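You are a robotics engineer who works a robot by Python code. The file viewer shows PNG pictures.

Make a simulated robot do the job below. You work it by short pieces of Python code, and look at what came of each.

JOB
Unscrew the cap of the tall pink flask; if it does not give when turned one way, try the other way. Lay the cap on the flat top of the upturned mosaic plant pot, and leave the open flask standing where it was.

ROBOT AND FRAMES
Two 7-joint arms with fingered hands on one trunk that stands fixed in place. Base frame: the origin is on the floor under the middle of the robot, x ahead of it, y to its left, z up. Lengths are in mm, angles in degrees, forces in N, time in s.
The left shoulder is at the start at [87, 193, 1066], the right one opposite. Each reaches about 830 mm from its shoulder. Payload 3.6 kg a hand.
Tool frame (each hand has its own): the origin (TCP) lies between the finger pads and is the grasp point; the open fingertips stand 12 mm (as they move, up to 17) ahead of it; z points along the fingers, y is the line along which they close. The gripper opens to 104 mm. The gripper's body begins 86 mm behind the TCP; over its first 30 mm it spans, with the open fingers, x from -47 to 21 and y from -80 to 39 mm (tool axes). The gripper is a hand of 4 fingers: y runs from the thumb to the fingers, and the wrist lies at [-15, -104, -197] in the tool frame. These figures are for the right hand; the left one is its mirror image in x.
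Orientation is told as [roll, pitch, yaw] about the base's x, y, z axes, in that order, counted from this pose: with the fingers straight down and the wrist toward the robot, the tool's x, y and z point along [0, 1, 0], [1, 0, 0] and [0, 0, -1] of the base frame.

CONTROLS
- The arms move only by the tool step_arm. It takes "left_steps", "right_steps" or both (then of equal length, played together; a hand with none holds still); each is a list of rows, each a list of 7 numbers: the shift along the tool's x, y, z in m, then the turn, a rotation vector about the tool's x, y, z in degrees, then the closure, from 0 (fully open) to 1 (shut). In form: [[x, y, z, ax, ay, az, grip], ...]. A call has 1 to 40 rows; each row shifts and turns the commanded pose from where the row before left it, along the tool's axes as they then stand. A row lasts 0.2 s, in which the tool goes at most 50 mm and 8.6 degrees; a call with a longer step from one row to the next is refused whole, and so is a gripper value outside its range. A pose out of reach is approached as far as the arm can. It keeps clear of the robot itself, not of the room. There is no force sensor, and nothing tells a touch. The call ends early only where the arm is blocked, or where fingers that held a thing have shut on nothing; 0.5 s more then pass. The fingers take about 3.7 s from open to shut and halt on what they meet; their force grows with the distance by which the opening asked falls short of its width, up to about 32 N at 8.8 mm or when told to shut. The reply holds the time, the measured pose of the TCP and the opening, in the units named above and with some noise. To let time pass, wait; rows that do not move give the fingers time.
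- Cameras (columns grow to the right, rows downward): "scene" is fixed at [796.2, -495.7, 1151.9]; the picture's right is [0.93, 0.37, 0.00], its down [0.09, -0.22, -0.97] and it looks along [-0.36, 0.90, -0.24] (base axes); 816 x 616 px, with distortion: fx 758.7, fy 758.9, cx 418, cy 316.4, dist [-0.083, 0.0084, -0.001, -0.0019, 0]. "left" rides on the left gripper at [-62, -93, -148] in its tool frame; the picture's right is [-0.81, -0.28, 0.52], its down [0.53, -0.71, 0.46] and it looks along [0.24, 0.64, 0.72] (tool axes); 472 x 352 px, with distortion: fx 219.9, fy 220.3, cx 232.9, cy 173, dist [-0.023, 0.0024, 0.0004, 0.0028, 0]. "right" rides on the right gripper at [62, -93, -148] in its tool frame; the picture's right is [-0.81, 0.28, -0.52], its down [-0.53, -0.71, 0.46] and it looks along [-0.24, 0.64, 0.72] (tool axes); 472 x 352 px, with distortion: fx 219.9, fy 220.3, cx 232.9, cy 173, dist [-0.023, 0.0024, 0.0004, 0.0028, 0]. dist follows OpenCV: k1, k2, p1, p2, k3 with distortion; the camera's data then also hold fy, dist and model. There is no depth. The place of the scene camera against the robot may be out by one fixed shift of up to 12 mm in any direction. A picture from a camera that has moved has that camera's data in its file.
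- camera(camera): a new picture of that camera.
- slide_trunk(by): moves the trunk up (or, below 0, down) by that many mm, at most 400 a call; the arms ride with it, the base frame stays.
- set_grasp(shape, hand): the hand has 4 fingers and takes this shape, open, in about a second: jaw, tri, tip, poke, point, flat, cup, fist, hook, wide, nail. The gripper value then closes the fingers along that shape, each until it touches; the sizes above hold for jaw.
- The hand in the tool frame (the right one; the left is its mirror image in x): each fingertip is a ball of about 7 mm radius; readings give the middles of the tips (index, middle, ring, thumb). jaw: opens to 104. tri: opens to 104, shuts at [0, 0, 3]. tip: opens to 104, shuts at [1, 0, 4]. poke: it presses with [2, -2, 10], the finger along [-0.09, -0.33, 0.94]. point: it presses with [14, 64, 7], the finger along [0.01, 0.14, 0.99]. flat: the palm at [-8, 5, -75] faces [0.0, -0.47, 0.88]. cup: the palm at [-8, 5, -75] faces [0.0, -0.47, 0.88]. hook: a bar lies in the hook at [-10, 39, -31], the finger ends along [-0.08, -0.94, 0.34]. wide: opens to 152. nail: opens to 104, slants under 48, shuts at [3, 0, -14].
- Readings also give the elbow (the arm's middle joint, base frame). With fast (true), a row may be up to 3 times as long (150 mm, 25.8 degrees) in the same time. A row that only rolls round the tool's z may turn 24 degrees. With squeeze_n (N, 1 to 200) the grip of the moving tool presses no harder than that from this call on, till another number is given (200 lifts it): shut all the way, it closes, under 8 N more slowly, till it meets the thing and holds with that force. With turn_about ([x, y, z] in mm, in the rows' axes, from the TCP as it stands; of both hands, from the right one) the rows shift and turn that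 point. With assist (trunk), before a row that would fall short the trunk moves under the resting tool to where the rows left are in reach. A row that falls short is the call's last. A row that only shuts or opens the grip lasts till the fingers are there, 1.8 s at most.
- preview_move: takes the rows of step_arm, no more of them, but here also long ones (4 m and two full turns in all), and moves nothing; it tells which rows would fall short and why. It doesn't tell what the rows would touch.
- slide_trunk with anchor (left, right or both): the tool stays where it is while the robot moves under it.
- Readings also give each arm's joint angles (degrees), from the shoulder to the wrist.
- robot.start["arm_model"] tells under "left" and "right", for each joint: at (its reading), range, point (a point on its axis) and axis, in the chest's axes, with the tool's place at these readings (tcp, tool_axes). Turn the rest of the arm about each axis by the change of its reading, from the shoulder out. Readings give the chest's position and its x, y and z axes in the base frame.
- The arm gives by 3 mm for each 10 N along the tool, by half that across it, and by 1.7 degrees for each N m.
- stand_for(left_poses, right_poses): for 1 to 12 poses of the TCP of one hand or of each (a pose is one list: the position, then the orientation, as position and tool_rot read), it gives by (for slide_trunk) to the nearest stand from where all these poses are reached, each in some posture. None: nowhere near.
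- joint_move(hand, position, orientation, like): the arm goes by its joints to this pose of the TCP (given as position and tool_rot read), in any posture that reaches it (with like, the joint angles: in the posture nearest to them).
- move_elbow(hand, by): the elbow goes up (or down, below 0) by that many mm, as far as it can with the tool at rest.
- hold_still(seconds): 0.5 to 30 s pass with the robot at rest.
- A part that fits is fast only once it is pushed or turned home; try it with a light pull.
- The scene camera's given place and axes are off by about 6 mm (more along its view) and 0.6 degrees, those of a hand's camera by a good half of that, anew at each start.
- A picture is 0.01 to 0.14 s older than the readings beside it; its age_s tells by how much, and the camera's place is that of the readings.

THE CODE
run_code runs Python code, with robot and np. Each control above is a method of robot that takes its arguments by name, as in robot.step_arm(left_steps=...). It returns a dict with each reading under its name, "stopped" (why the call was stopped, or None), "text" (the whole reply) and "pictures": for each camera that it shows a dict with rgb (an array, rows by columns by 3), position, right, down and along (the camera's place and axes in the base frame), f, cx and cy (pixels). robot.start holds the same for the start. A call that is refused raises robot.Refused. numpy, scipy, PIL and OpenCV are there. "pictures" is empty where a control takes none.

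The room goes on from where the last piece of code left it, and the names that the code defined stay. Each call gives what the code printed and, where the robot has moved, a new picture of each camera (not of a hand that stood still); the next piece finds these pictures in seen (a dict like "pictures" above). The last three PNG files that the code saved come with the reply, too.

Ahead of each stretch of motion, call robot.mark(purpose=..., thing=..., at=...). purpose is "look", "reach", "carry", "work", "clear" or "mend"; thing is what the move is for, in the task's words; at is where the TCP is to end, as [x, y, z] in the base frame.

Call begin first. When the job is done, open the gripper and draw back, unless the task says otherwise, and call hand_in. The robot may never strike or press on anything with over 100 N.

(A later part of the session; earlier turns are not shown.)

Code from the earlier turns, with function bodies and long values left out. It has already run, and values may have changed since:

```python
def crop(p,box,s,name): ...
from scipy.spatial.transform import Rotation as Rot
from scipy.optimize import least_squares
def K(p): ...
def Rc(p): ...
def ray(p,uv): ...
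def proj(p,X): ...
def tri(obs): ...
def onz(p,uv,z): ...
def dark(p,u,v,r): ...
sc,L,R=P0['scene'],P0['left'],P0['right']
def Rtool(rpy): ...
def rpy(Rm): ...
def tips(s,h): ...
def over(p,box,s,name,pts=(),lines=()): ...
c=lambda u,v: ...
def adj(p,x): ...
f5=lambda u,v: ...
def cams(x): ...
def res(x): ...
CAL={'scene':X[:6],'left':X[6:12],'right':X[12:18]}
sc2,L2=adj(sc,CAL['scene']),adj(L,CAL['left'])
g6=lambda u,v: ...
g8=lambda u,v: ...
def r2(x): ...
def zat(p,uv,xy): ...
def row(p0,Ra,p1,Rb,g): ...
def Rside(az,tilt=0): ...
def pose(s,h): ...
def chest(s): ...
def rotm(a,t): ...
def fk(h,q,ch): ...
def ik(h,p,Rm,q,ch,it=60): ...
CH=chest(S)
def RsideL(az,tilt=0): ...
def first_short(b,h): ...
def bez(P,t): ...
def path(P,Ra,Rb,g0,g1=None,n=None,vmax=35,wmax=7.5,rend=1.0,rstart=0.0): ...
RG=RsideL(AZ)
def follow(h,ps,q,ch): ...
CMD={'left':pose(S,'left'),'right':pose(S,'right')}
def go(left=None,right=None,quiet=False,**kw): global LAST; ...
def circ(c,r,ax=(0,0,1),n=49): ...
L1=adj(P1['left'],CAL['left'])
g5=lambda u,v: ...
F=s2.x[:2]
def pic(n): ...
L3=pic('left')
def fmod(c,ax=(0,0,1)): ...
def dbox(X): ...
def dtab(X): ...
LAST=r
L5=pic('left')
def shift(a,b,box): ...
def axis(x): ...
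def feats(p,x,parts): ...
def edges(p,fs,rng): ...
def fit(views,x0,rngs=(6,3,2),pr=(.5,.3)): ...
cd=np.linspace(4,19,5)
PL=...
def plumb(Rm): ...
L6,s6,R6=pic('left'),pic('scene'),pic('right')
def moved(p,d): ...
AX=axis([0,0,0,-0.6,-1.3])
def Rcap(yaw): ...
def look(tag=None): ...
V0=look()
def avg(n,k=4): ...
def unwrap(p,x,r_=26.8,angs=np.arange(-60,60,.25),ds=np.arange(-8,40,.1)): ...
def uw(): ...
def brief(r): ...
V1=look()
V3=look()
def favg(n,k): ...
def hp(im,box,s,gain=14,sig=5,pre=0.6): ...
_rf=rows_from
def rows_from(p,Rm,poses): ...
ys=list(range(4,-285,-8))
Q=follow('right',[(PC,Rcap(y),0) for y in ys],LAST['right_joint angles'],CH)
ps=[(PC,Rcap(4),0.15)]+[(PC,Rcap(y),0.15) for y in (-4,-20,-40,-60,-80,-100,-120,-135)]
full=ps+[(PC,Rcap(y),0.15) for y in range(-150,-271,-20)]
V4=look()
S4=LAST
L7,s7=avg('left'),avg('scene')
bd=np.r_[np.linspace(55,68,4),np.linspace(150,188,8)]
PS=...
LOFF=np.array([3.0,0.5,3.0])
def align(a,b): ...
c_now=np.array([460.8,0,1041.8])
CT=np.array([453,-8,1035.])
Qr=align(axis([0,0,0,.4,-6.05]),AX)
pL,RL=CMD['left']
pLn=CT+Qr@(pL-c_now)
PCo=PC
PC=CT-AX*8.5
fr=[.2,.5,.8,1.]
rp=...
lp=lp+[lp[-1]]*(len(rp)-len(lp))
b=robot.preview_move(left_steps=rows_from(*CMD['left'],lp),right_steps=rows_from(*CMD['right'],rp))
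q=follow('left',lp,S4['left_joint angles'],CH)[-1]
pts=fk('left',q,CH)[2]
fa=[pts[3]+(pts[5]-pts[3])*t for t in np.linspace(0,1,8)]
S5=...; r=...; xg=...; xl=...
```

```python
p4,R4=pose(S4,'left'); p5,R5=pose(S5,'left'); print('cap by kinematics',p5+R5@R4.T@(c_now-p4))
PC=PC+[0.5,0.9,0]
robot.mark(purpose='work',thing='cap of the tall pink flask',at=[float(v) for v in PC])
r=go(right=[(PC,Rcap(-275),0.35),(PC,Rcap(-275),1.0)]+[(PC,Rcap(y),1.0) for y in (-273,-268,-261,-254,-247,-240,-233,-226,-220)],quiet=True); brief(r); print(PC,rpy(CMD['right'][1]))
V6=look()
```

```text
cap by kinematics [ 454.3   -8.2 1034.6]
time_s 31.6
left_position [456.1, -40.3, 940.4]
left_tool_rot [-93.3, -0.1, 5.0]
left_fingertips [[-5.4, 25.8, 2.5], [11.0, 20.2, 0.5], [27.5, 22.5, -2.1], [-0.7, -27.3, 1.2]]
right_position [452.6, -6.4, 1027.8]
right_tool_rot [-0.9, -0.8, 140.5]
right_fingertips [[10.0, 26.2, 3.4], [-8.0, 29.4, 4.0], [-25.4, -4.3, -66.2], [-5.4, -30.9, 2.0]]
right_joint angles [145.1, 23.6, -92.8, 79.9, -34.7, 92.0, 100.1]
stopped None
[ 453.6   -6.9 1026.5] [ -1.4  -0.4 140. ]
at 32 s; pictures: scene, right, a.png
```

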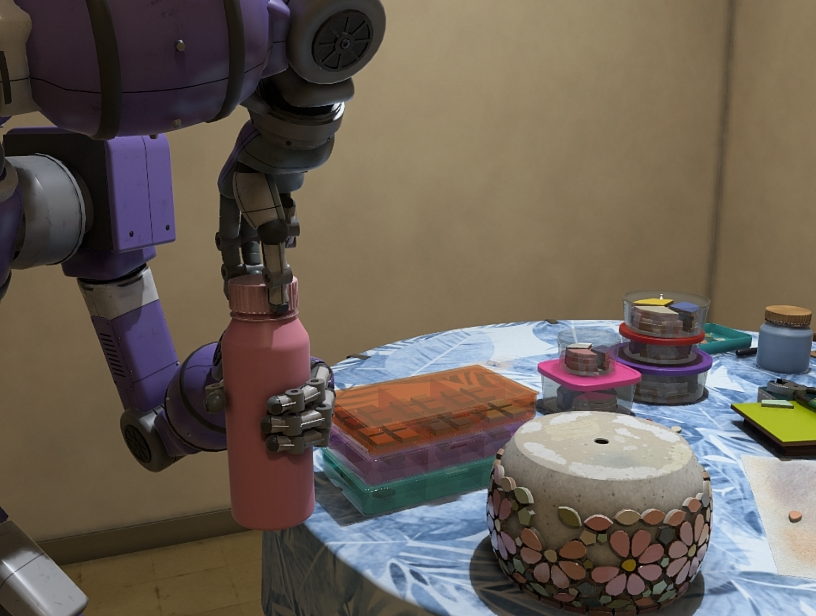

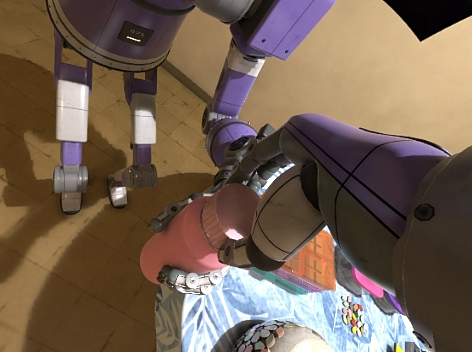

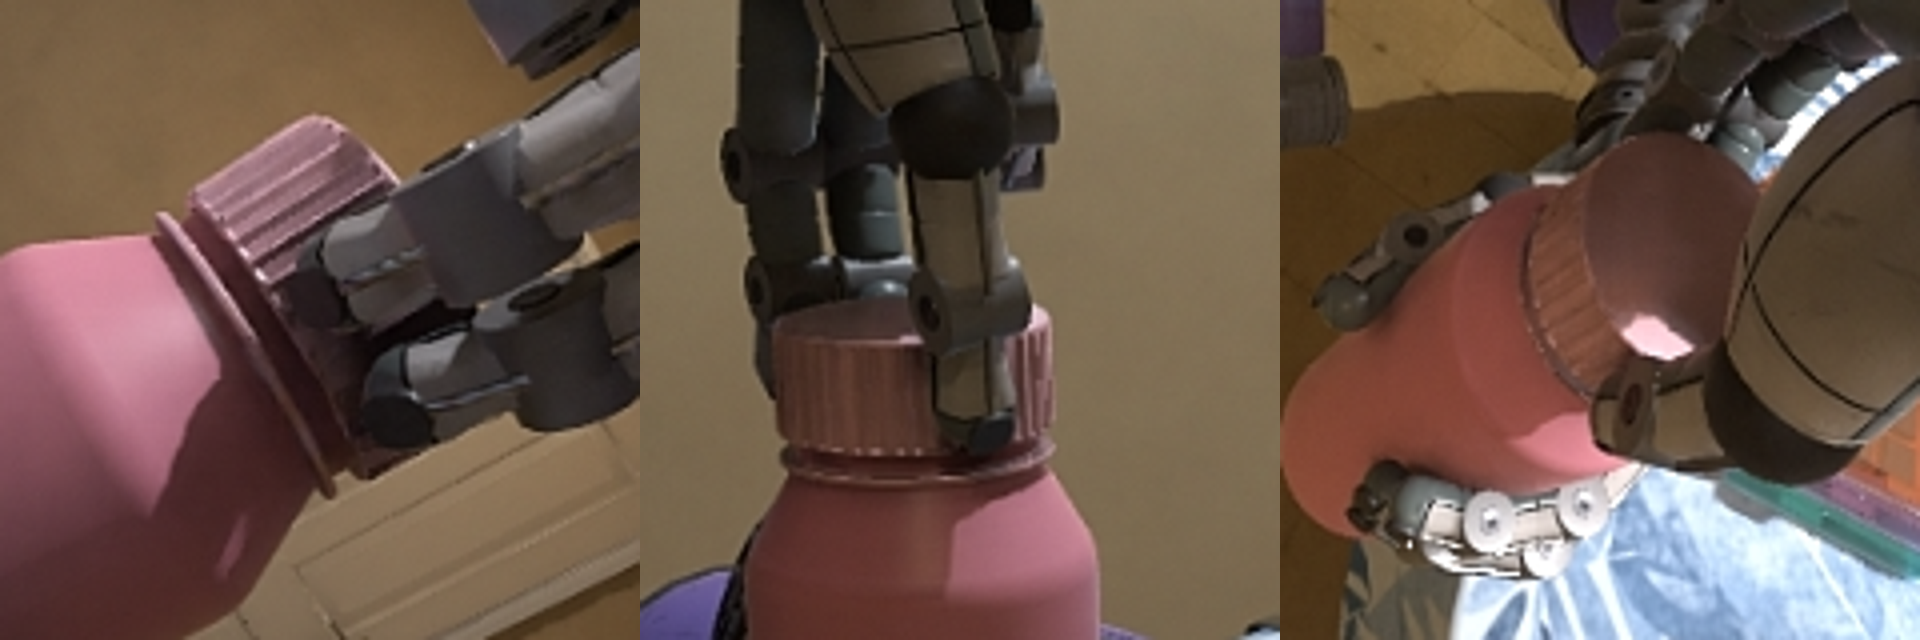

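```python
PC0=PC+[-0.3,-0.6,0]
def capp(y,pitch=4.0): return PC0+AX*pitch*(y+275)/360
r=go(right=[(capp(y),Rcap(y),1.0) for y in np.r_[-216,np.arange(-208,-60,10),-62]],quiet=True); brief(r); print(CMD['right'][0],rpy(CMD['right'][1]))
V7=look()
```

```text
time_s 35.5
left_position [456.2, -43.1, 940.2]
left_tool_rot [-93.0, -0.4, 5.2]
left_fingertips [[-7.2, 24.9, 1.5], [11.3, 20.3, 0.7], [26.5, 22.7, -1.6], [0.3, -26.7, 1.0]]
right_position [452.9, -9.6, 1028.6]
right_tool_rot [0.7, 0.4, -61.8]
right_fingertips [[10.0, 26.2, 3.4], [-7.6, 28.6, 3.2], [-25.4, -4.3, -66.2], [0.0, -32.3, 3.1]]
right_joint angles [165.9, 7.7, -104.3, 99.3, -72.1, 107.5, -37.2]
stopped None
[ 453.3   -7.6 1028.9] [  1.1   0.9 -62. ]
at 35 s; pictures: scene, right, a.png
```

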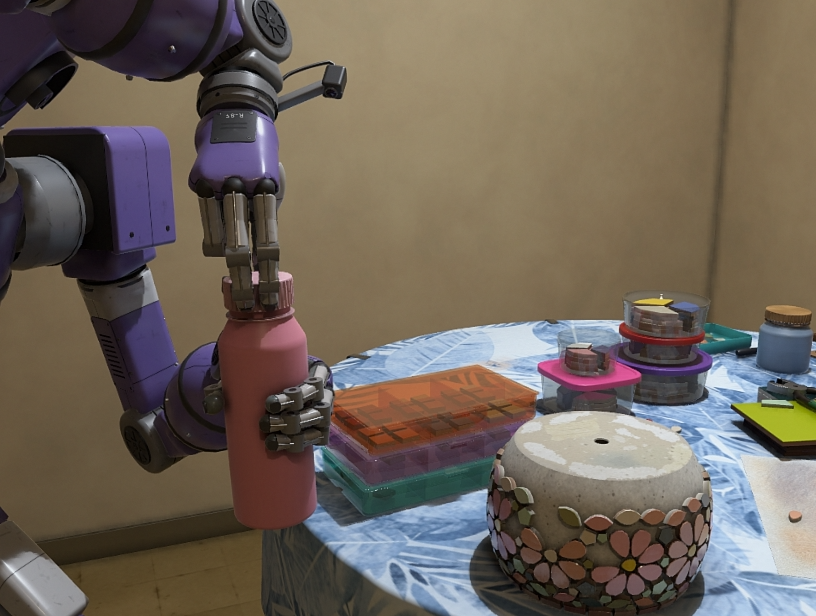

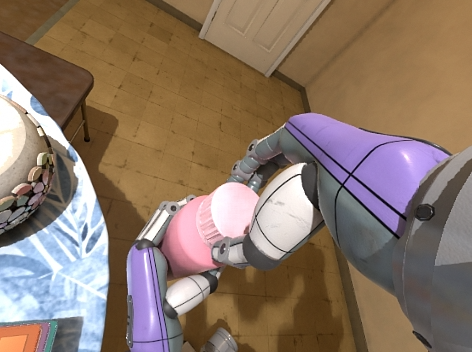

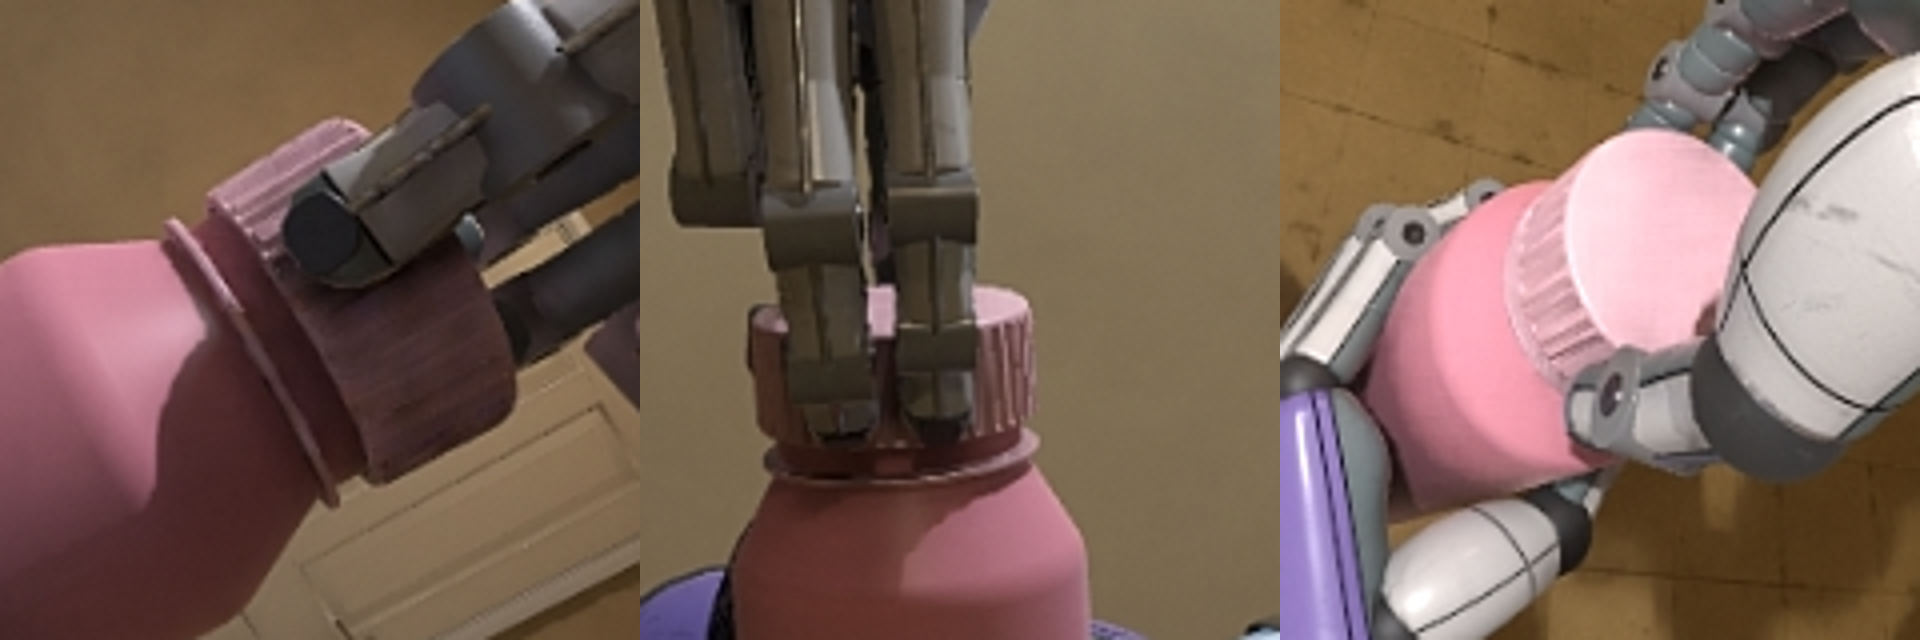

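```python
ys=np.r_[-57,np.arange(-48,53,10),58]
ps=[(capp(y,4.0+min(1,(y+62)/60)),Rcap(y),1.0) for y in ys]
ps+=[(ps[-1][0]+AX*3,Rcap(60),1.0)]
b=robot.preview_move(right_steps=rows_from(*CMD['right'],ps)); print(b['text'])
if 'every row' in b['text']:
    r=go(right=ps,quiet=True); brief(r); print(CMD['right'][0],rpy(CMD['right'][1]))
    V8=look()
```

```text
every row is in reach
right fingertips at the last pose, as now bent (base frame): [[458.0, 20.0, 1030.0], [474.0, 12.0, 1030.0], [472.0, -27.0, 1099.0], [437.0, -36.0, 1030.0]]
time_s 38.7
left_position [456.7, -43.6, 940.1]
left_tool_rot [-93.0, -0.3, 5.0]
left_fingertips [[-6.1, 27.1, 1.3], [11.3, 20.3, 0.7], [28.4, 21.8, -2.0], [-0.9, -26.9, 1.4]]
right_position [453.1, -9.1, 1034.1]
right_tool_rot [0.5, -1.1, 60.1]
right_fingertips [[8.1, 26.8, 4.2], [-7.6, 28.6, 3.2], [-25.4, -4.3, -66.2], [1.4, -32.1, 3.3]]
right_joint angles [139.4, 40.3, -75.7, 114.4, -80.6, 70.1, -161.0]
stopped None
[ 453.2   -7.7 1034.1] [ 0.1 -1.4 60. ]
at 39 s; pictures: scene, right, a.png
```

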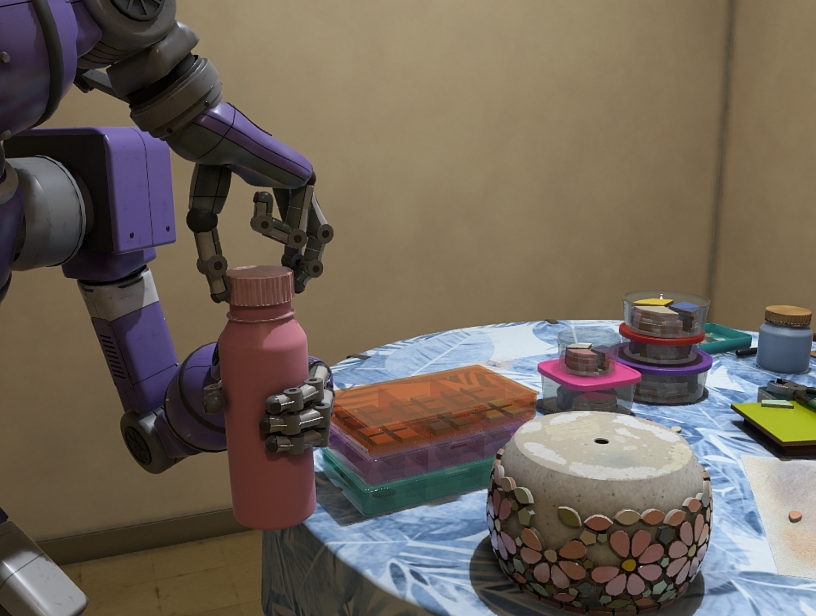

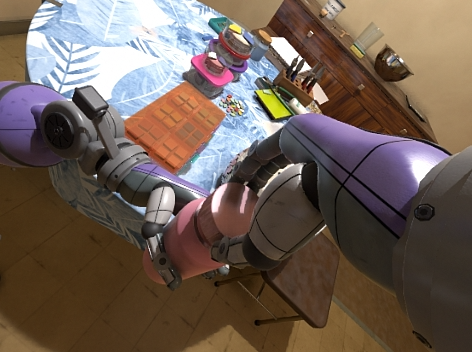

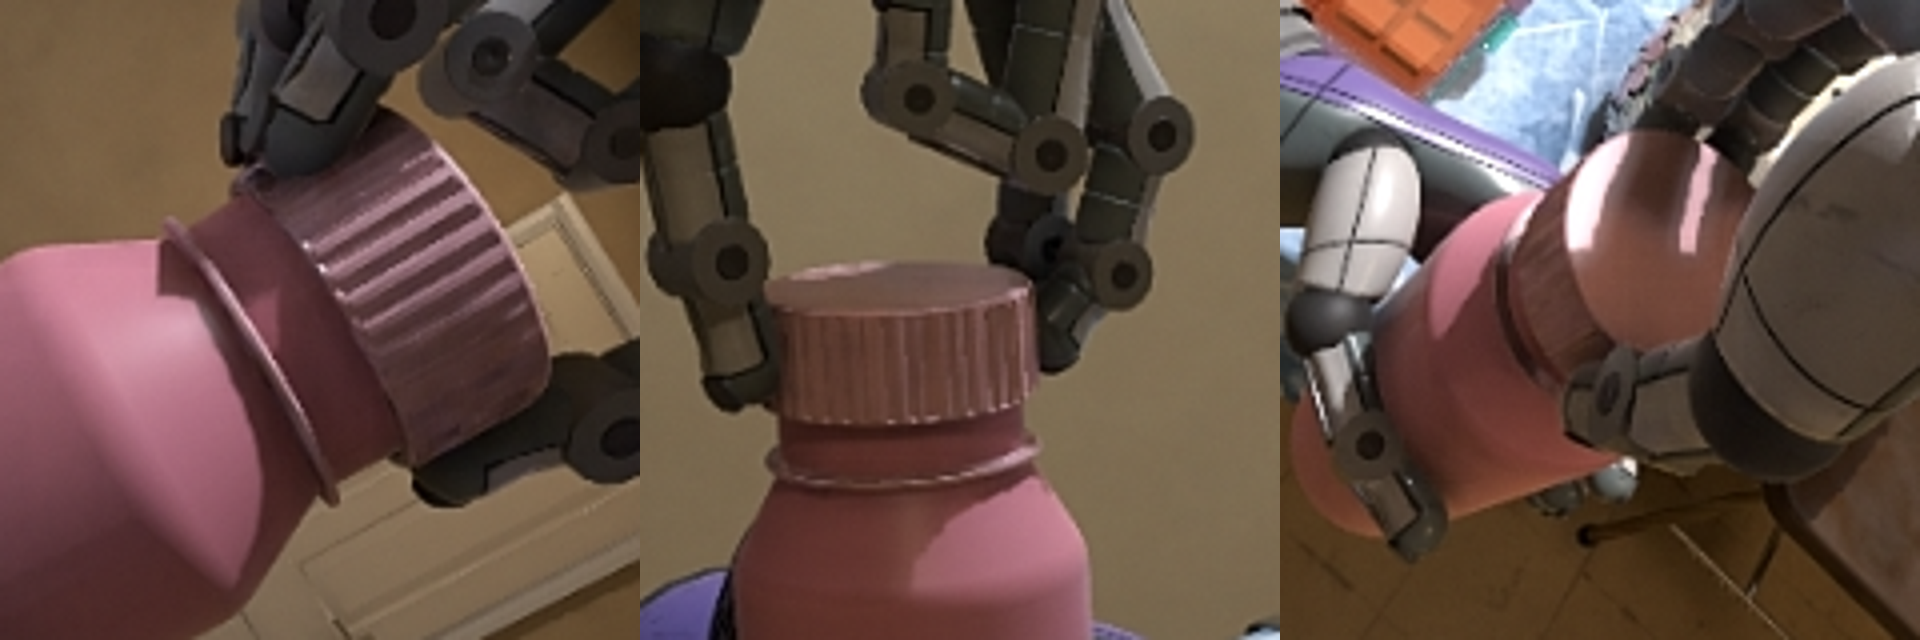

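```python
H0=np.array([704.7,141.7,881.1]); obs=[]
for p in [sc2,adj(R,CAL['right']),L2,L5,R6,V0[2],V1[2],V3[2],L6]:
    u=proj(p,H0)[0].round().astype(int); uv=dark(p,u[0],u[1],10 if p is sc2 else 7); obs.append((p,uv))
print(tri(obs)); print(tri([obs[i] for i in (0,1,4,5,6,7)]))
rim=np.array([onz(sc2,(470+u/4,390+v/4),881) for u,v in [(178,200),(250,290),(420,345),(600,362),(800,325),(888,245),(800,155),(620,100),(420,84),(250,120)]])
print(least_squares(lambda x:np.linalg.norm(rim[:,:2]-x[:2],axis=1)-x[2],[700,140,70]).x)
pR,RR=CMD['right']
for tgt in ([703,141],[695,137],[688,133]):
  for yaw in (20,30):
    Rp=Rtool([0,0,yaw]); PP=np.array([*tgt,895.])
    ps=[(pR+AX*d,RR,1.0) for d in (5,14,26)]; a=ps[-1][0]
    ps+=path([a,a+[0,0,40],PP+[-20,-10,190],PP+[0,0,25]],RR,Rp,1.0,vmax=35,rend=.6)+[(PP,Rp,1.0),(PP+[0,0,30],Rp,0.2)]
    print(tgt,yaw,first_short(robot.preview_move(right_steps=rows_from(pR,RR,ps)),'right'),len(ps),follow('right',ps[:-1],LAST['right_joint angles'],CH)[-1])
```

```text
(array([704.6, 140.8, 883.1]), [1.5, 1.0, 2.5, 10.5, 0.4, 0.8, 1.3, 1.5, 4.9])
(array([705. , 140.9, 881.9]), [0.4, 0.6, 0.9, 0.6, 1.1, 1.2])
[704.6 139.6  77.3]
[703, 141] 20 (None, '') 19 [ 127.2  -14.   -89.8   30.1 -105.    58.7 -151.4]
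[703, 141] 30 (None, '') 18 [ 126.4  -13.3  -86.9   28.   -99.6   56.7 -166.4]
[695, 137] 20 (None, '') 19 [ 127.6  -10.   -90.7   38.5 -106.6   59.6 -146.4]
[695, 137] 30 (None, '') 18 [ 126.7   -8.9  -88.2   37.1 -101.3   57.2 -160.8]
[688, 133] 20 (None, '') 19 [ 127.8   -7.2  -91.1   44.3 -107.9   60.4 -143. ]
[688, 133] 30 (None, '') 18 [ 126.9   -6.   -88.8   43.1 -102.6   57.6 -157.1]
at 39 s; pictures: scene
```

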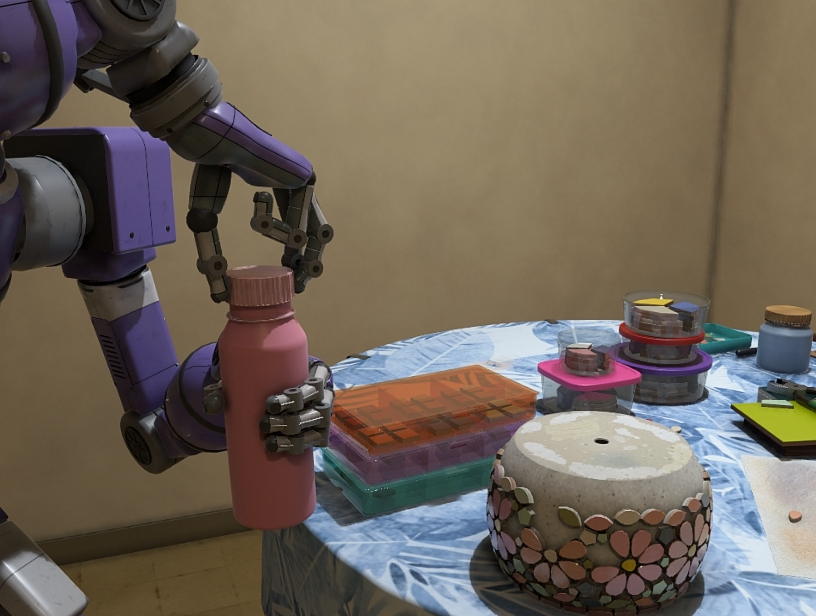

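```python
Rp=Rtool([0,0,22]); PP=np.array([698,138,895.])
ps=[(pR+AX*d,RR,1.0) for d in (5,14,26)]; a=ps[-1][0]
ps+=path([a,a+[0,0,40],PP+[-20,-10,190],PP+[0,0,25]],RR,Rp,1.0,vmax=35,rend=.6)+[(PP,Rp,1.0)]
Q=follow('right',ps,LAST['right_joint angles'],CH); mouth=circ([454,-8,1034],27)
for (p,Rm,g),q in zip(ps,Q):
    pts=fk('right',q,CH)[2]; fa=np.array([pts[4]+(pts[5]-pts[4])*t for t in np.linspace(-.5,1,16)])
    D=np.linalg.norm(fa[:,None]-mouth[None],axis=2).min(1); print(p,pts[3],pts[5],D.min().round(),D.argmin())
```

```text
[ 453.2   -7.8 1039.1] [ 335.2 -371.8 1136.3] [ 412.  -110.2 1233.7] 216.0 15
[ 453.1   -8.  1048.1] [ 337.2 -369.  1136.2] [ 411.9 -110.4 1242.7] 225.0 15
[ 452.9   -8.3 1060.1] [ 339.2 -365.4 1137.9] [ 411.8 -110.6 1254.7] 236.0 15
[ 453.8   -7.7 1064.3] [ 340.8 -362.7 1139. ] [ 408.8 -108.1 1259. ] 240.0 14
[ 460.6   -3.6 1071.2] [ 344.2 -354.7 1145.2] [ 407.9  -99.6 1266.3] 243.0 14
[ 481.2    8.8 1077.5] [ 352.4 -335.4 1154.8] [ 417.9  -79.4 1273.1] 241.0 13
[ 508.9   25.5 1078.4] [ 362.2 -310.4 1161.6] [ 436.7  -54.4 1274.4] 233.0 12
[ 536.7   42.3 1075. ] [ 370.7 -284.7 1165. ] [ 457.7  -29.9 1271.4] 221.0 11
[ 564.    58.7 1068.2] [ 377.7 -258.1 1165.9] [ 479.5   -5.8 1265. ] 209.0 10
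[ 590.6   74.7 1058.2] [ 383.1 -230.3 1164.7] [ 501.5   17.8 1255.3] 195.0 9
[ 616.1   90.  1044.7] [ 387.1 -203.8 1159. ] [ 525.    36.9 1242. ] 179.0 8
[ 639.9  104.2 1027.6] [ 389.8 -178.8 1149.6] [ 548.8   51.1 1224.8] 160.0 7
[ 661.2  116.8 1006.3] [ 390.5 -153.8 1138.2] [ 570.    63.7 1203.5] 140.0 6
[678.7 127.1 980.8] [ 389.5 -130.4 1124.7] [ 587.5   74.  1178.1] 118.0 6
[691.2 134.3 951.6] [ 387.6 -111.5 1109.3] [ 600.    81.1 1148.9] 94.0 5
[696.4 137.2 930.7] [ 386.7 -103.7 1098.7] [ 605.2   84.  1127.9] 79.0 5
[698. 138. 920.] [ 386.6 -101.6 1093.6] [ 606.8   84.8 1117.2] 72.0 6
[698. 138. 895.] [ 388.4 -104.9 1081.5] [ 606.8   84.9 1092.2] 56.0 6
at 39 s; pictures: none, as the robot has not moved
```

```python
PL1=[('cap',(1,cd)),('cap',(-1,cd)),('body',(1,np.r_[np.linspace(55,100,6),np.linspace(170,190,4)])),('body',(-1,np.linspace(55,115,8))),('ring',(0,26,np.linspace(-60,60,9)))]
x1=fit([(L1,PL1,.01)],[*F,960.5,0,0,27,34.66],rngs=(3,2),pr=(.05,.05))
x3=fit([(L3,PL,.01)],[356,531,959.5,0,0,27,34.66],rngs=(4,3,2),pr=(.05,.05))
x7=fit([(L7,PL,.01)],[458.07,0.03,1038.6,0.37,-5.98,27,34.66],rngs=(2,),pr=(.05,.05))
TOPL=R4.T@(x7[:3]-p4); AXL=R4.T@axis(x7); print(TOPL,AXL.round(3).tolist())
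RH=plumb(RG); PH=np.array([*F,x1[2]])-RH@TOPL; print(PH,rpy(RH))
pL,RL=CMD['left']
lp=[(pL,RL,1.0)]*4+path([pL,pL+[0,70,80],[500,200,1025],[470,470,1020],PH+[0,0,170],PH+[0,0,25]],RL,RH,1.0,vmax=30,rstart=.2,rend=.9)
rp=[(pR+AX*d,RR,1.0) for d in (5,14,26)]; a=rp[-1][0]
rp+=path([a,a+[15,0,60],[640,60,1130],PP+[0,0,170],PP+[0,0,20]],RR,Rp,1.0,n=len(lp)-5,rend=.6); rp+=[rp[-1]]*2
QR=follow('right',rp,LAST['right_joint angles'],CH); QL=follow('left',lp,LAST['left_joint angles'],CH)
for (p,Rm,g),(p2_,Rm2,g),q,q2 in zip(lp,rp,QL,QR):
    pts=fk('left',q,CH)[2]; fa=[pts[3]+(pts[5]-pts[3])*t for t in np.linspace(0,1,8)]
    tp=p+Rm@TOPL; ax=Rm@AXL; fl=np.vstack([circ(tp-ax*2,24),circ(tp-ax*25,27),circ(tp-ax*48,35)]); bot=circ(tp-ax*199,35)
    pt2=fk('right',q2,CH)[2]; fr_=np.array([pt2[4]+(pt2[5]-pt2[4])*t for t in np.linspace(-.5,1,16)])
    hand=np.vstack([circ(p2_-[0,0,13],27),circ(p2_-[0,0,11],42),circ(p2_+[0,0,30],55)])
    dd=lambda A,B:round(np.linalg.norm(A[:,None]-B[None],axis=2).min())
    print(p,p2_,'tab',round(min(map(dtab,fa))),'box',round(min(map(dbox,fa))),round(min(map(dbox,bot))),'fl-arm',dd(fl,fr_),'fl-hand',dd(fl,hand))
print(robot.preview_move(left_steps=rows_from(pL,RL,lp+[(PH,RH,1.)]),right_steps=rows_from(pR,RR,rp+[(PP,Rp,1.)]))['text'])
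```

```text
fit [363.42, 522.11, 958.34, 0.5, -0.31, 27.01, 34.66] offs [-0.  0. -0.] med 0.51
fit [355.36, 531.19, 959.01, -0.89, 0.79, 26.99, 34.67] offs [-0.  0. -0.] med 0.12
fit [458.06, 0.03, 1038.66, 0.3, -5.82, 27.01, 34.66] offs [-0. -0.  0.] med 0.09
[-92.3  -1.8 -29.8] [-0.997, -0.012, 0.072]
[394.2 499.  868.4] [-94.1   0.7  50. ]
[457.  -43.2 940. ] [ 453.2   -7.8 1039.1] tab 104 box 100 111 fl-arm 222 fl-hand 3
[457.  -43.2 940. ] [ 453.1   -8.  1048.1] tab 104 box 100 111 fl-arm 230 fl-hand 7
[457.  -43.2 940. ] [ 452.9   -8.3 1060.1] tab 104 box 100 111 fl-arm 241 fl-hand 18
[457.  -43.2 940. ] [ 454.8   -8.1 1065.4] tab 104 box 100 111 fl-arm 246 fl-hand 24
[457.1 -36.4 947.1] [ 461.    -6.5 1074.9] tab 103 box 98 104 fl-arm 249 fl-hand 26
[458.1 -21.2 959.6] [ 475.5   -1.4 1086.7] tab 99 box 96 89 fl-arm 250 fl-hand 25
[460.4   4.3 974.3] [ 492.5    5.4 1094.6] tab 92 box 95 64 fl-arm 249 fl-hand 19
[463.1  31.6 985.2] [ 510.3   13.1 1099.6] tab 89 box 101 40 fl-arm 250 fl-hand 17
[465.6  59.9 993.5] [ 528.2   21.6 1102.4] tab 89 box 114 27 fl-arm 252 fl-hand 34
[ 467.7   88.6 1000. ] [ 546.    30.5 1103.3] tab 95 box 131 32 fl-arm 257 fl-hand 59
[ 469.2  117.7 1005. ] [ 563.7   39.9 1102.4] tab 104 box 146 37 fl-arm 262 fl-hand 82
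[ 470.2  147.  1008.9] [ 581.    49.6 1099.8] tab 113 box 160 41 fl-arm 268 fl-hand 104
[ 470.4  176.4 1012. ] [ 597.8   59.6 1095.4] tab 122 box 176 44 fl-arm 275 fl-hand 127
[ 470.   205.9 1014.4] [ 613.9   69.7 1089.2] tab 128 box 192 46 fl-arm 283 fl-hand 152
[ 468.9  235.3 1016.2] [ 629.1   79.8 1081.1] tab 133 box 208 48 fl-arm 291 fl-hand 174
[ 466.9  264.8 1017.4] [ 643.2   89.8 1071.1] tab 137 box 225 49 fl-arm 302 fl-hand 196
[ 464.1  294.2 1017.9] [ 656.    99.4 1059. ] tab 141 box 242 49 fl-arm 317 fl-hand 220
[ 460.3  323.6 1017.8] [ 667.1  108.3 1045. ] tab 144 box 260 49 fl-arm 333 fl-hand 244
[ 455.5  352.7 1016.9] [ 676.5  116.3 1029.2] tab 147 box 278 54 fl-arm 350 fl-hand 269
[ 449.5  381.6 1015. ] [ 683.9  123.1 1012. ] tab 149 box 296 66 fl-arm 370 fl-hand 295
[ 442.   410.  1011.4] [689.6 128.6 993.6] tab 151 box 314 83 fl-arm 391 fl-hand 322
[ 432.9  437.4 1005.4] [693.6 132.9 974.5] tab 152 box 332 102 fl-arm 414 fl-hand 350
[422.  462.7 994.9] [696.2 135.8 954.9] tab 152 box 347 123 fl-arm 437 fl-hand 377
[410.2 482.9 977.1] [697.6 137.5 935. ] tab 149 box 357 143 fl-arm 458 fl-hand 399
[400.7 494.2 951.7] [698.  137.9 921.7] tab 140 box 359 157 fl-arm 474 fl-hand 412
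[395.6 498.2 922.9] [698. 138. 915.] tab 122 box 359 164 fl-arm 484 fl-hand 417
[394.3 498.9 903.3] [698. 138. 915.] tab 108 box 356 165 fl-arm 490 fl-hand 418
[394.2 499.  893.4] [698. 138. 915.] tab 100 box 354 165 fl-arm 493 fl-hand 418
every row is in reach
left fingertips at the last pose, as now bent (base frame): [[412.0, 520.0, 874.0], [407.0, 515.0, 857.0], [407.0, 516.0, 840.0], [377.0, 479.0, 870.0]]
right fingertips at the last pose, as now bent (base frame): [[719.0, 154.0, 889.0], [726.0, 140.0, 889.0], [702.0, 112.0, 959.0], [667.0, 126.0, 890.0]]
at 39 s; pictures: scene
```

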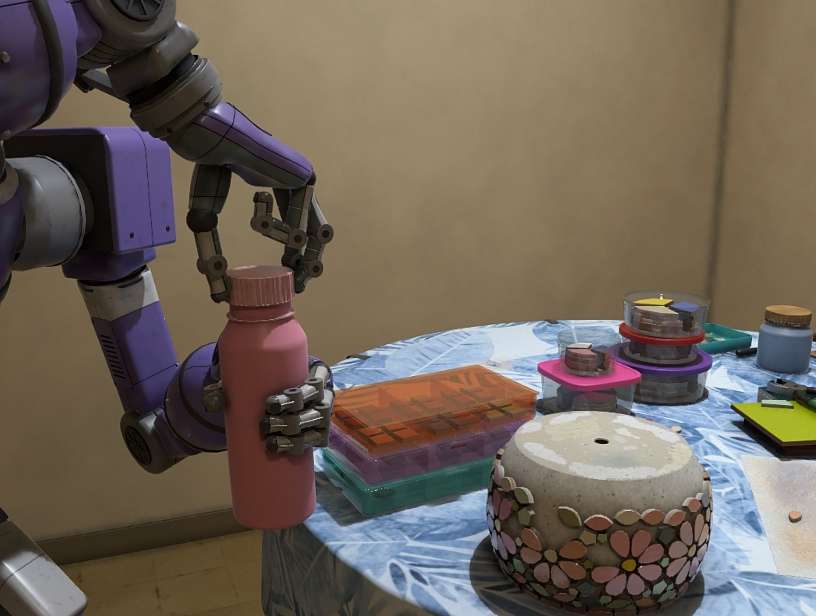

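```python
robot.mark(purpose='carry',thing='cap of the tall pink flask',at=[float(v) for v in PP])
r=go(right=[(pR+AX*d,RR,1.0) for d in (4,11,21,34)],quiet=True); brief(r); V9=look()
```

```text
time_s 39.9
left_position [456.6, -43.6, 940.0]
left_tool_rot [-93.0, -0.3, 5.0]
left_fingertips [[-6.1, 27.1, 1.3], [11.3, 20.3, 0.7], [28.4, 21.8, -2.0], [-0.9, -26.9, 1.4]]
right_position [452.5, -8.9, 1067.3]
right_tool_rot [0.5, -1.0, 60.0]
right_fingertips [[8.1, 26.8, 4.2], [-7.6, 28.6, 3.2], [-25.4, -4.3, -66.2], [1.4, -32.1, 3.3]]
right_joint angles [142.3, 38.8, -73.2, 110.8, -77.1, 73.7, -161.8]
stopped None
at 40 s; pictures: scene, right, a.png
```

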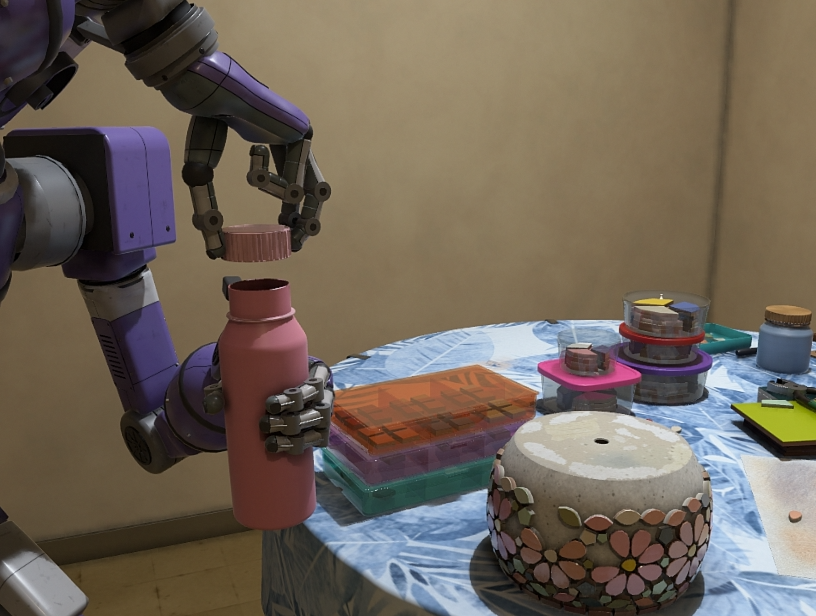

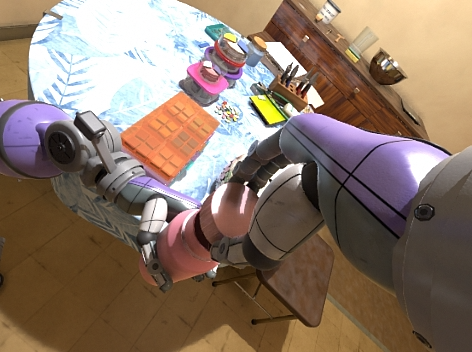

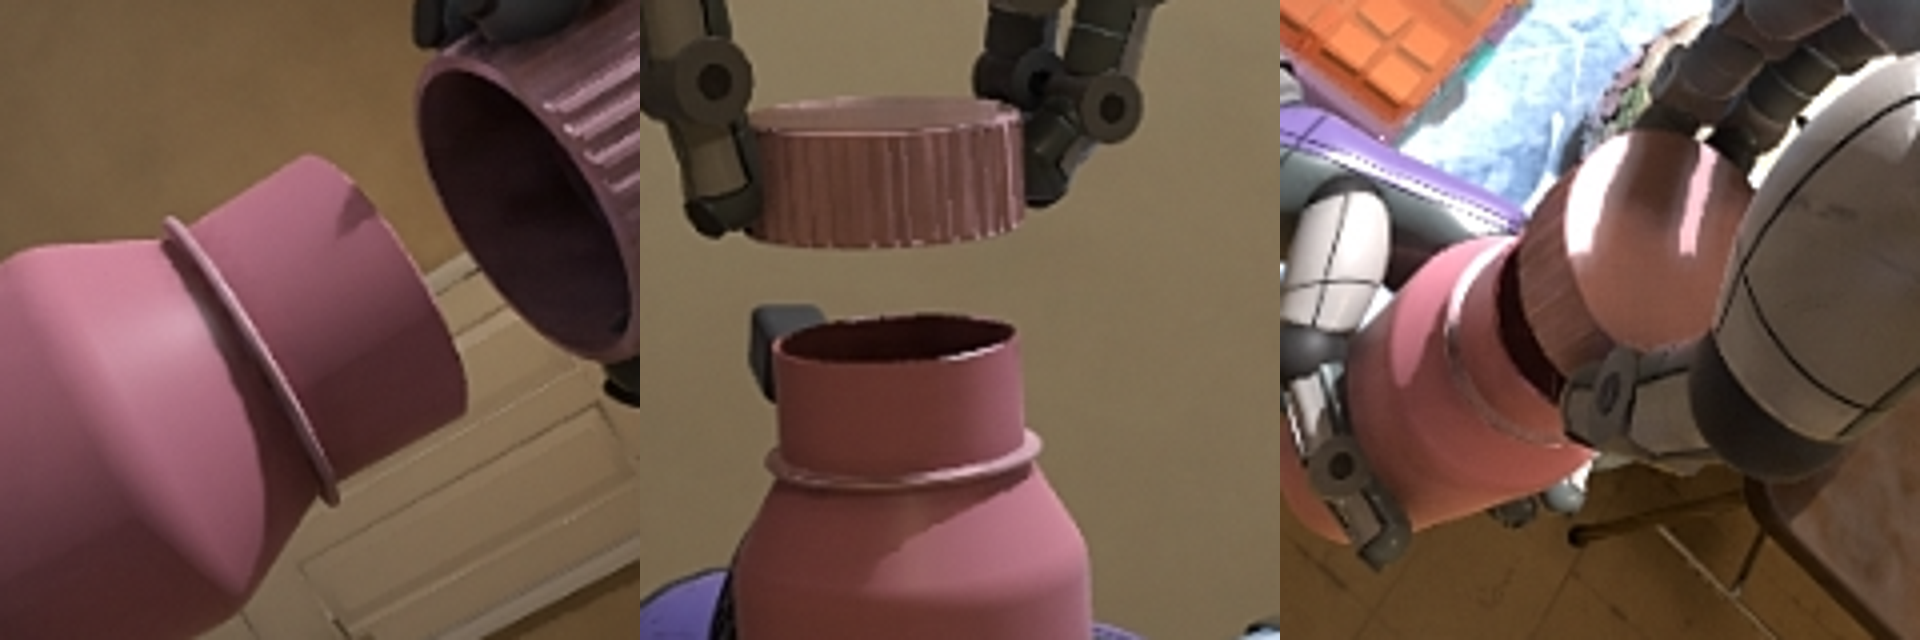

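```python
a=CMD['right'][0]
lp=[(pL,RL,1.0)]*2+path([pL,pL+[0,70,85],[500,200,1025],[470,470,1020],PH+[0,0,170],PH+[0,0,20]],RL,RH,1.0,vmax=30,rstart=.2,rend=.9)
rp=path([a,a+[25,0,55],[640,60,1130],PP+[0,0,170],PP+[0,0,16]],RR,Rp,1.0,n=len(lp)-1,rend=.6); rp+=[rp[-1]]
cl=[]
for (p,Rm,g),(p2_,Rm2,g) in zip(lp,rp):
    tp=p+Rm@TOPL; ax=Rm@AXL; fl=np.vstack([circ(tp-ax*2,24),circ(tp-ax*25,27),circ(tp-ax*48,35)])
    cl.append(dd(fl,np.vstack([circ(p2_-[0,0,13],27),circ(p2_-[0,0,11],42),circ(p2_+[0,0,30],55)])))
print(cl)
b=robot.preview_move(left_steps=rows_from(*CMD['left'],lp),right_steps=rows_from(*CMD['right'],rp)); print(b['text'])
if 'every row' in b['text'] and min(cl)>=22:
    r=go(left=lp,right=rp,quiet=True); brief(r); S6=r; print(CMD['left'][0],CMD['right'][0])
    s9,R9,L9=avg('scene'),avg('right'),avg('left'); p_,R_=pose(r,'right'); cc=p_+R_@[0,-1.5,0]
    m=[circ(cc+[0,0,8.5],27),circ(cc-[0,0,13],27),circ([705,140.5,882],77)]
    over(s9,(500,350,700,490),6,'a.png',tips(r,'right'),m)
    p_,R_=pose(r,'left'); m=fmod(p_+R_@TOPL,R_@AXL)
    over(L9,(70,80,370,340),4,'b.png',[],m); over(s9,(330,220,490,420),5,'c.png',[],m)
```

```text
[31, 39, 42, 36, 26, 24, 41, 65, 86, 107, 130, 154, 176, 198, 221, 246, 271, 297, 324, 351, 377, 399, 412, 417, 418, 418]
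every row is in reach
left fingertips at the last pose, as now bent (base frame): [[412.0, 520.0, 894.0], [407.0, 515.0, 877.0], [407.0, 517.0, 860.0], [377.0, 479.0, 890.0]]
right fingertips at the last pose, as now bent (base frame): [[719.0, 155.0, 905.0], [726.0, 140.0, 905.0], [702.0, 112.0, 975.0], [667.0, 126.0, 906.0]]
time_s 45.5
left_position [393.3, 500.3, 886.5]
left_tool_rot [-94.2, 0.7, 50.1]
left_fingertips [[-6.1, 27.1, 1.3], [11.3, 20.3, 0.7], [27.0, 21.9, -2.5], [-0.3, -27.0, 1.6]]
right_position [697.5, 137.3, 908.1]
right_tool_rot [-0.2, 0.3, 22.0]
right_fingertips [[9.0, 26.6, 3.5], [-7.6, 28.6, 3.2], [-25.4, -4.3, -66.2], [1.4, -32.1, 3.3]]
right_joint angles [129.7, -11.4, -92.7, 34.6, -100.5, 59.0, -151.7]
stopped None
[394.2 499.  888.4] [698. 138. 911.]
at 45 s; pictures: scene, right, left, a.png, b.png, c.png
```

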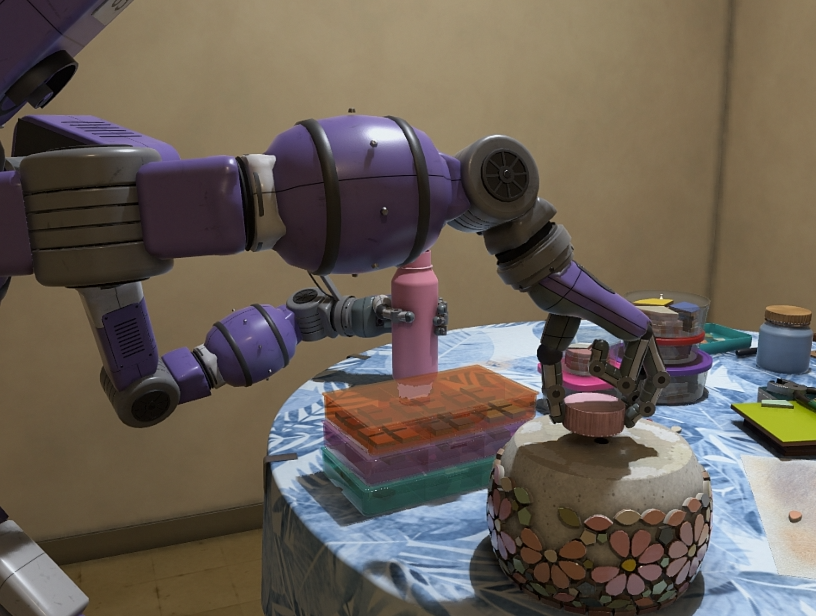

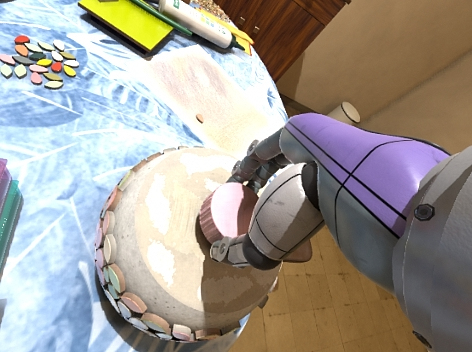

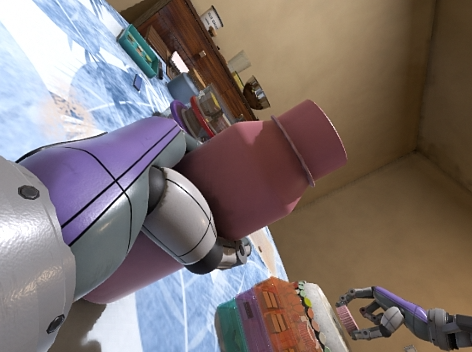

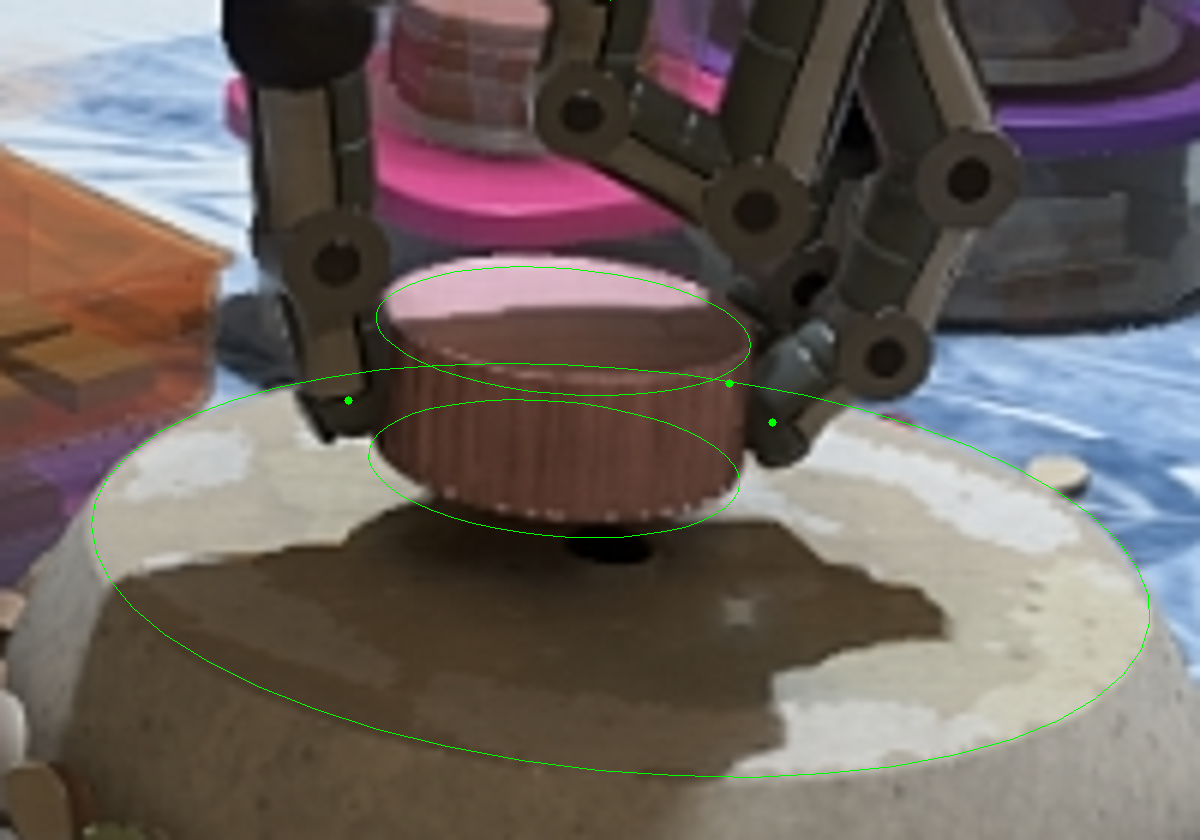

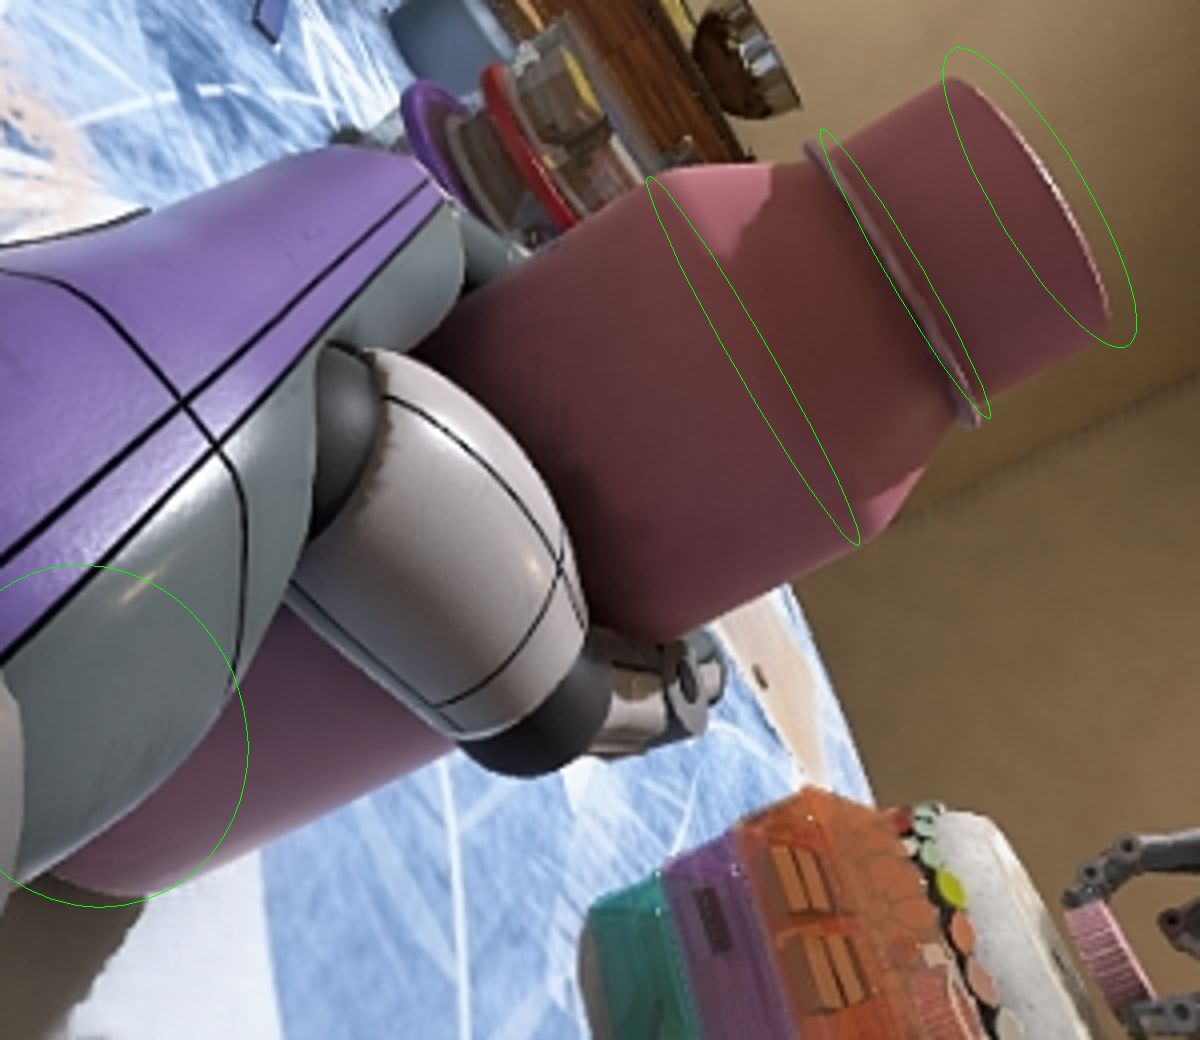

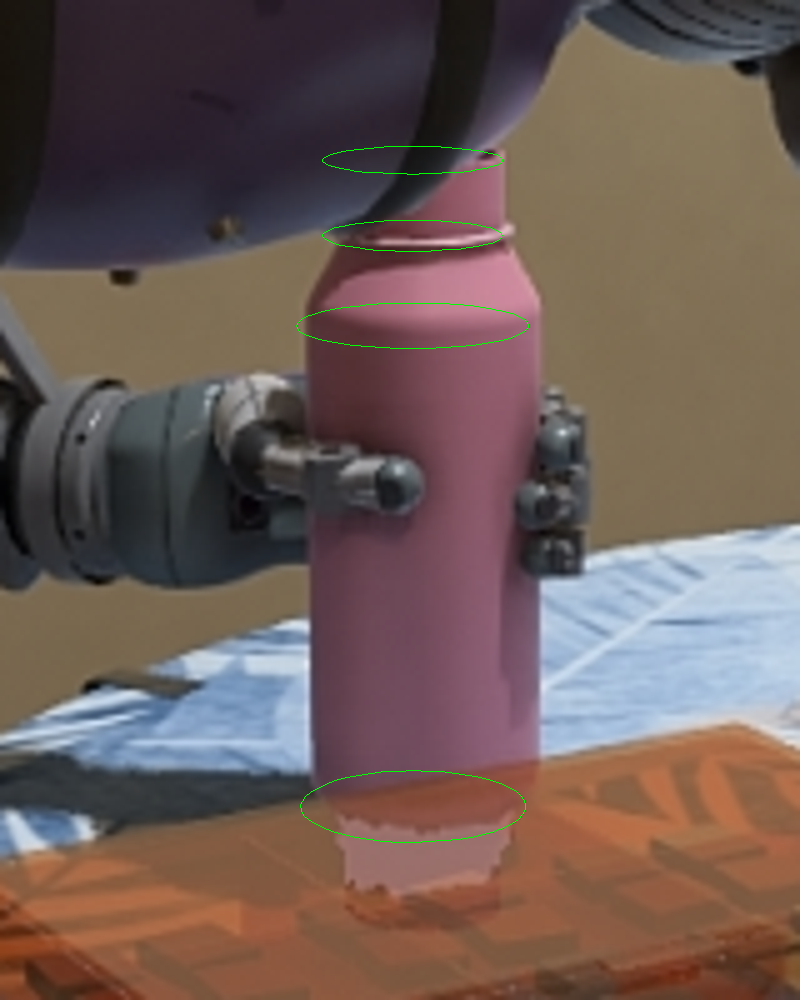

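```python
a=CMD['right'][0]
robot.mark(purpose='carry',thing='cap of the tall pink flask',at=[698.,138.,893.])
r=go(right=[(a-[0,0,d],Rp,1.0) for d in (5,10,13.5,15.5)],quiet=True); brief(r); print(CMD['right'][0])
s10=avg('scene'); L10=avg('left')
over(s10,(500,350,700,490),6,'a.png',tips(r,'right'),[circ([696.5,136.5,882],27)])
crop(L10,(310,280,400,352),10,'b.png')
print(shift(s9,s10,(570,395,622,440)))
```

```text
time_s 46.5
left_position [393.3, 500.0, 886.8]
left_tool_rot [-94.3, 0.7, 50.0]
left_fingertips [[-6.1, 27.1, 1.3], [11.3, 20.3, 0.7], [27.0, 21.9, -2.5], [-0.3, -27.0, 1.6]]
right_position [697.8, 137.2, 893.1]
right_tool_rot [-0.1, 0.2, 22.0]
right_fingertips [[9.0, 26.6, 3.5], [-7.6, 28.6, 3.2], [-25.4, -4.3, -66.2], [1.4, -32.1, 3.3]]
right_joint angles [128.5, -10.7, -93.6, 36.3, -101.5, 57.7, -150.2]
stopped None
[698.  138.  895.5]
Traceback (most recent call last):
  File "code39", line 8, in <module>
    print(shift(s9,s10,(570,395,622,440)))
          ~~~~~^^^^^^^^^^^^^^^^^^^^^^^^^^
  File "code18", line 7, in shift
    w=np.eye(2,3,dtype=np.float32); cc,w=cv2.findTransformECC(A,B,w,cv2.MOTION_TRANSLATION); return round(cc,3),np.round(w[:,2],2).tolist()
                                         ~~~~~~~~~~~~~~~~~~~~^^^^^^^^^^^^^^^^^^^^^^^^^^^^^^
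cv2.error: OpenCV(4.12.0) /io/opencv/modules/video/src/ecc.cpp:589: error: (-7:Iterations do not converge) The algorithm stopped before its convergence. The correlation is going to be minimized. Images may be uncorrelated or non-overlapped in function 'findTransformECC'
at 47 s; pictures: scene, right, a.png, b.png
```

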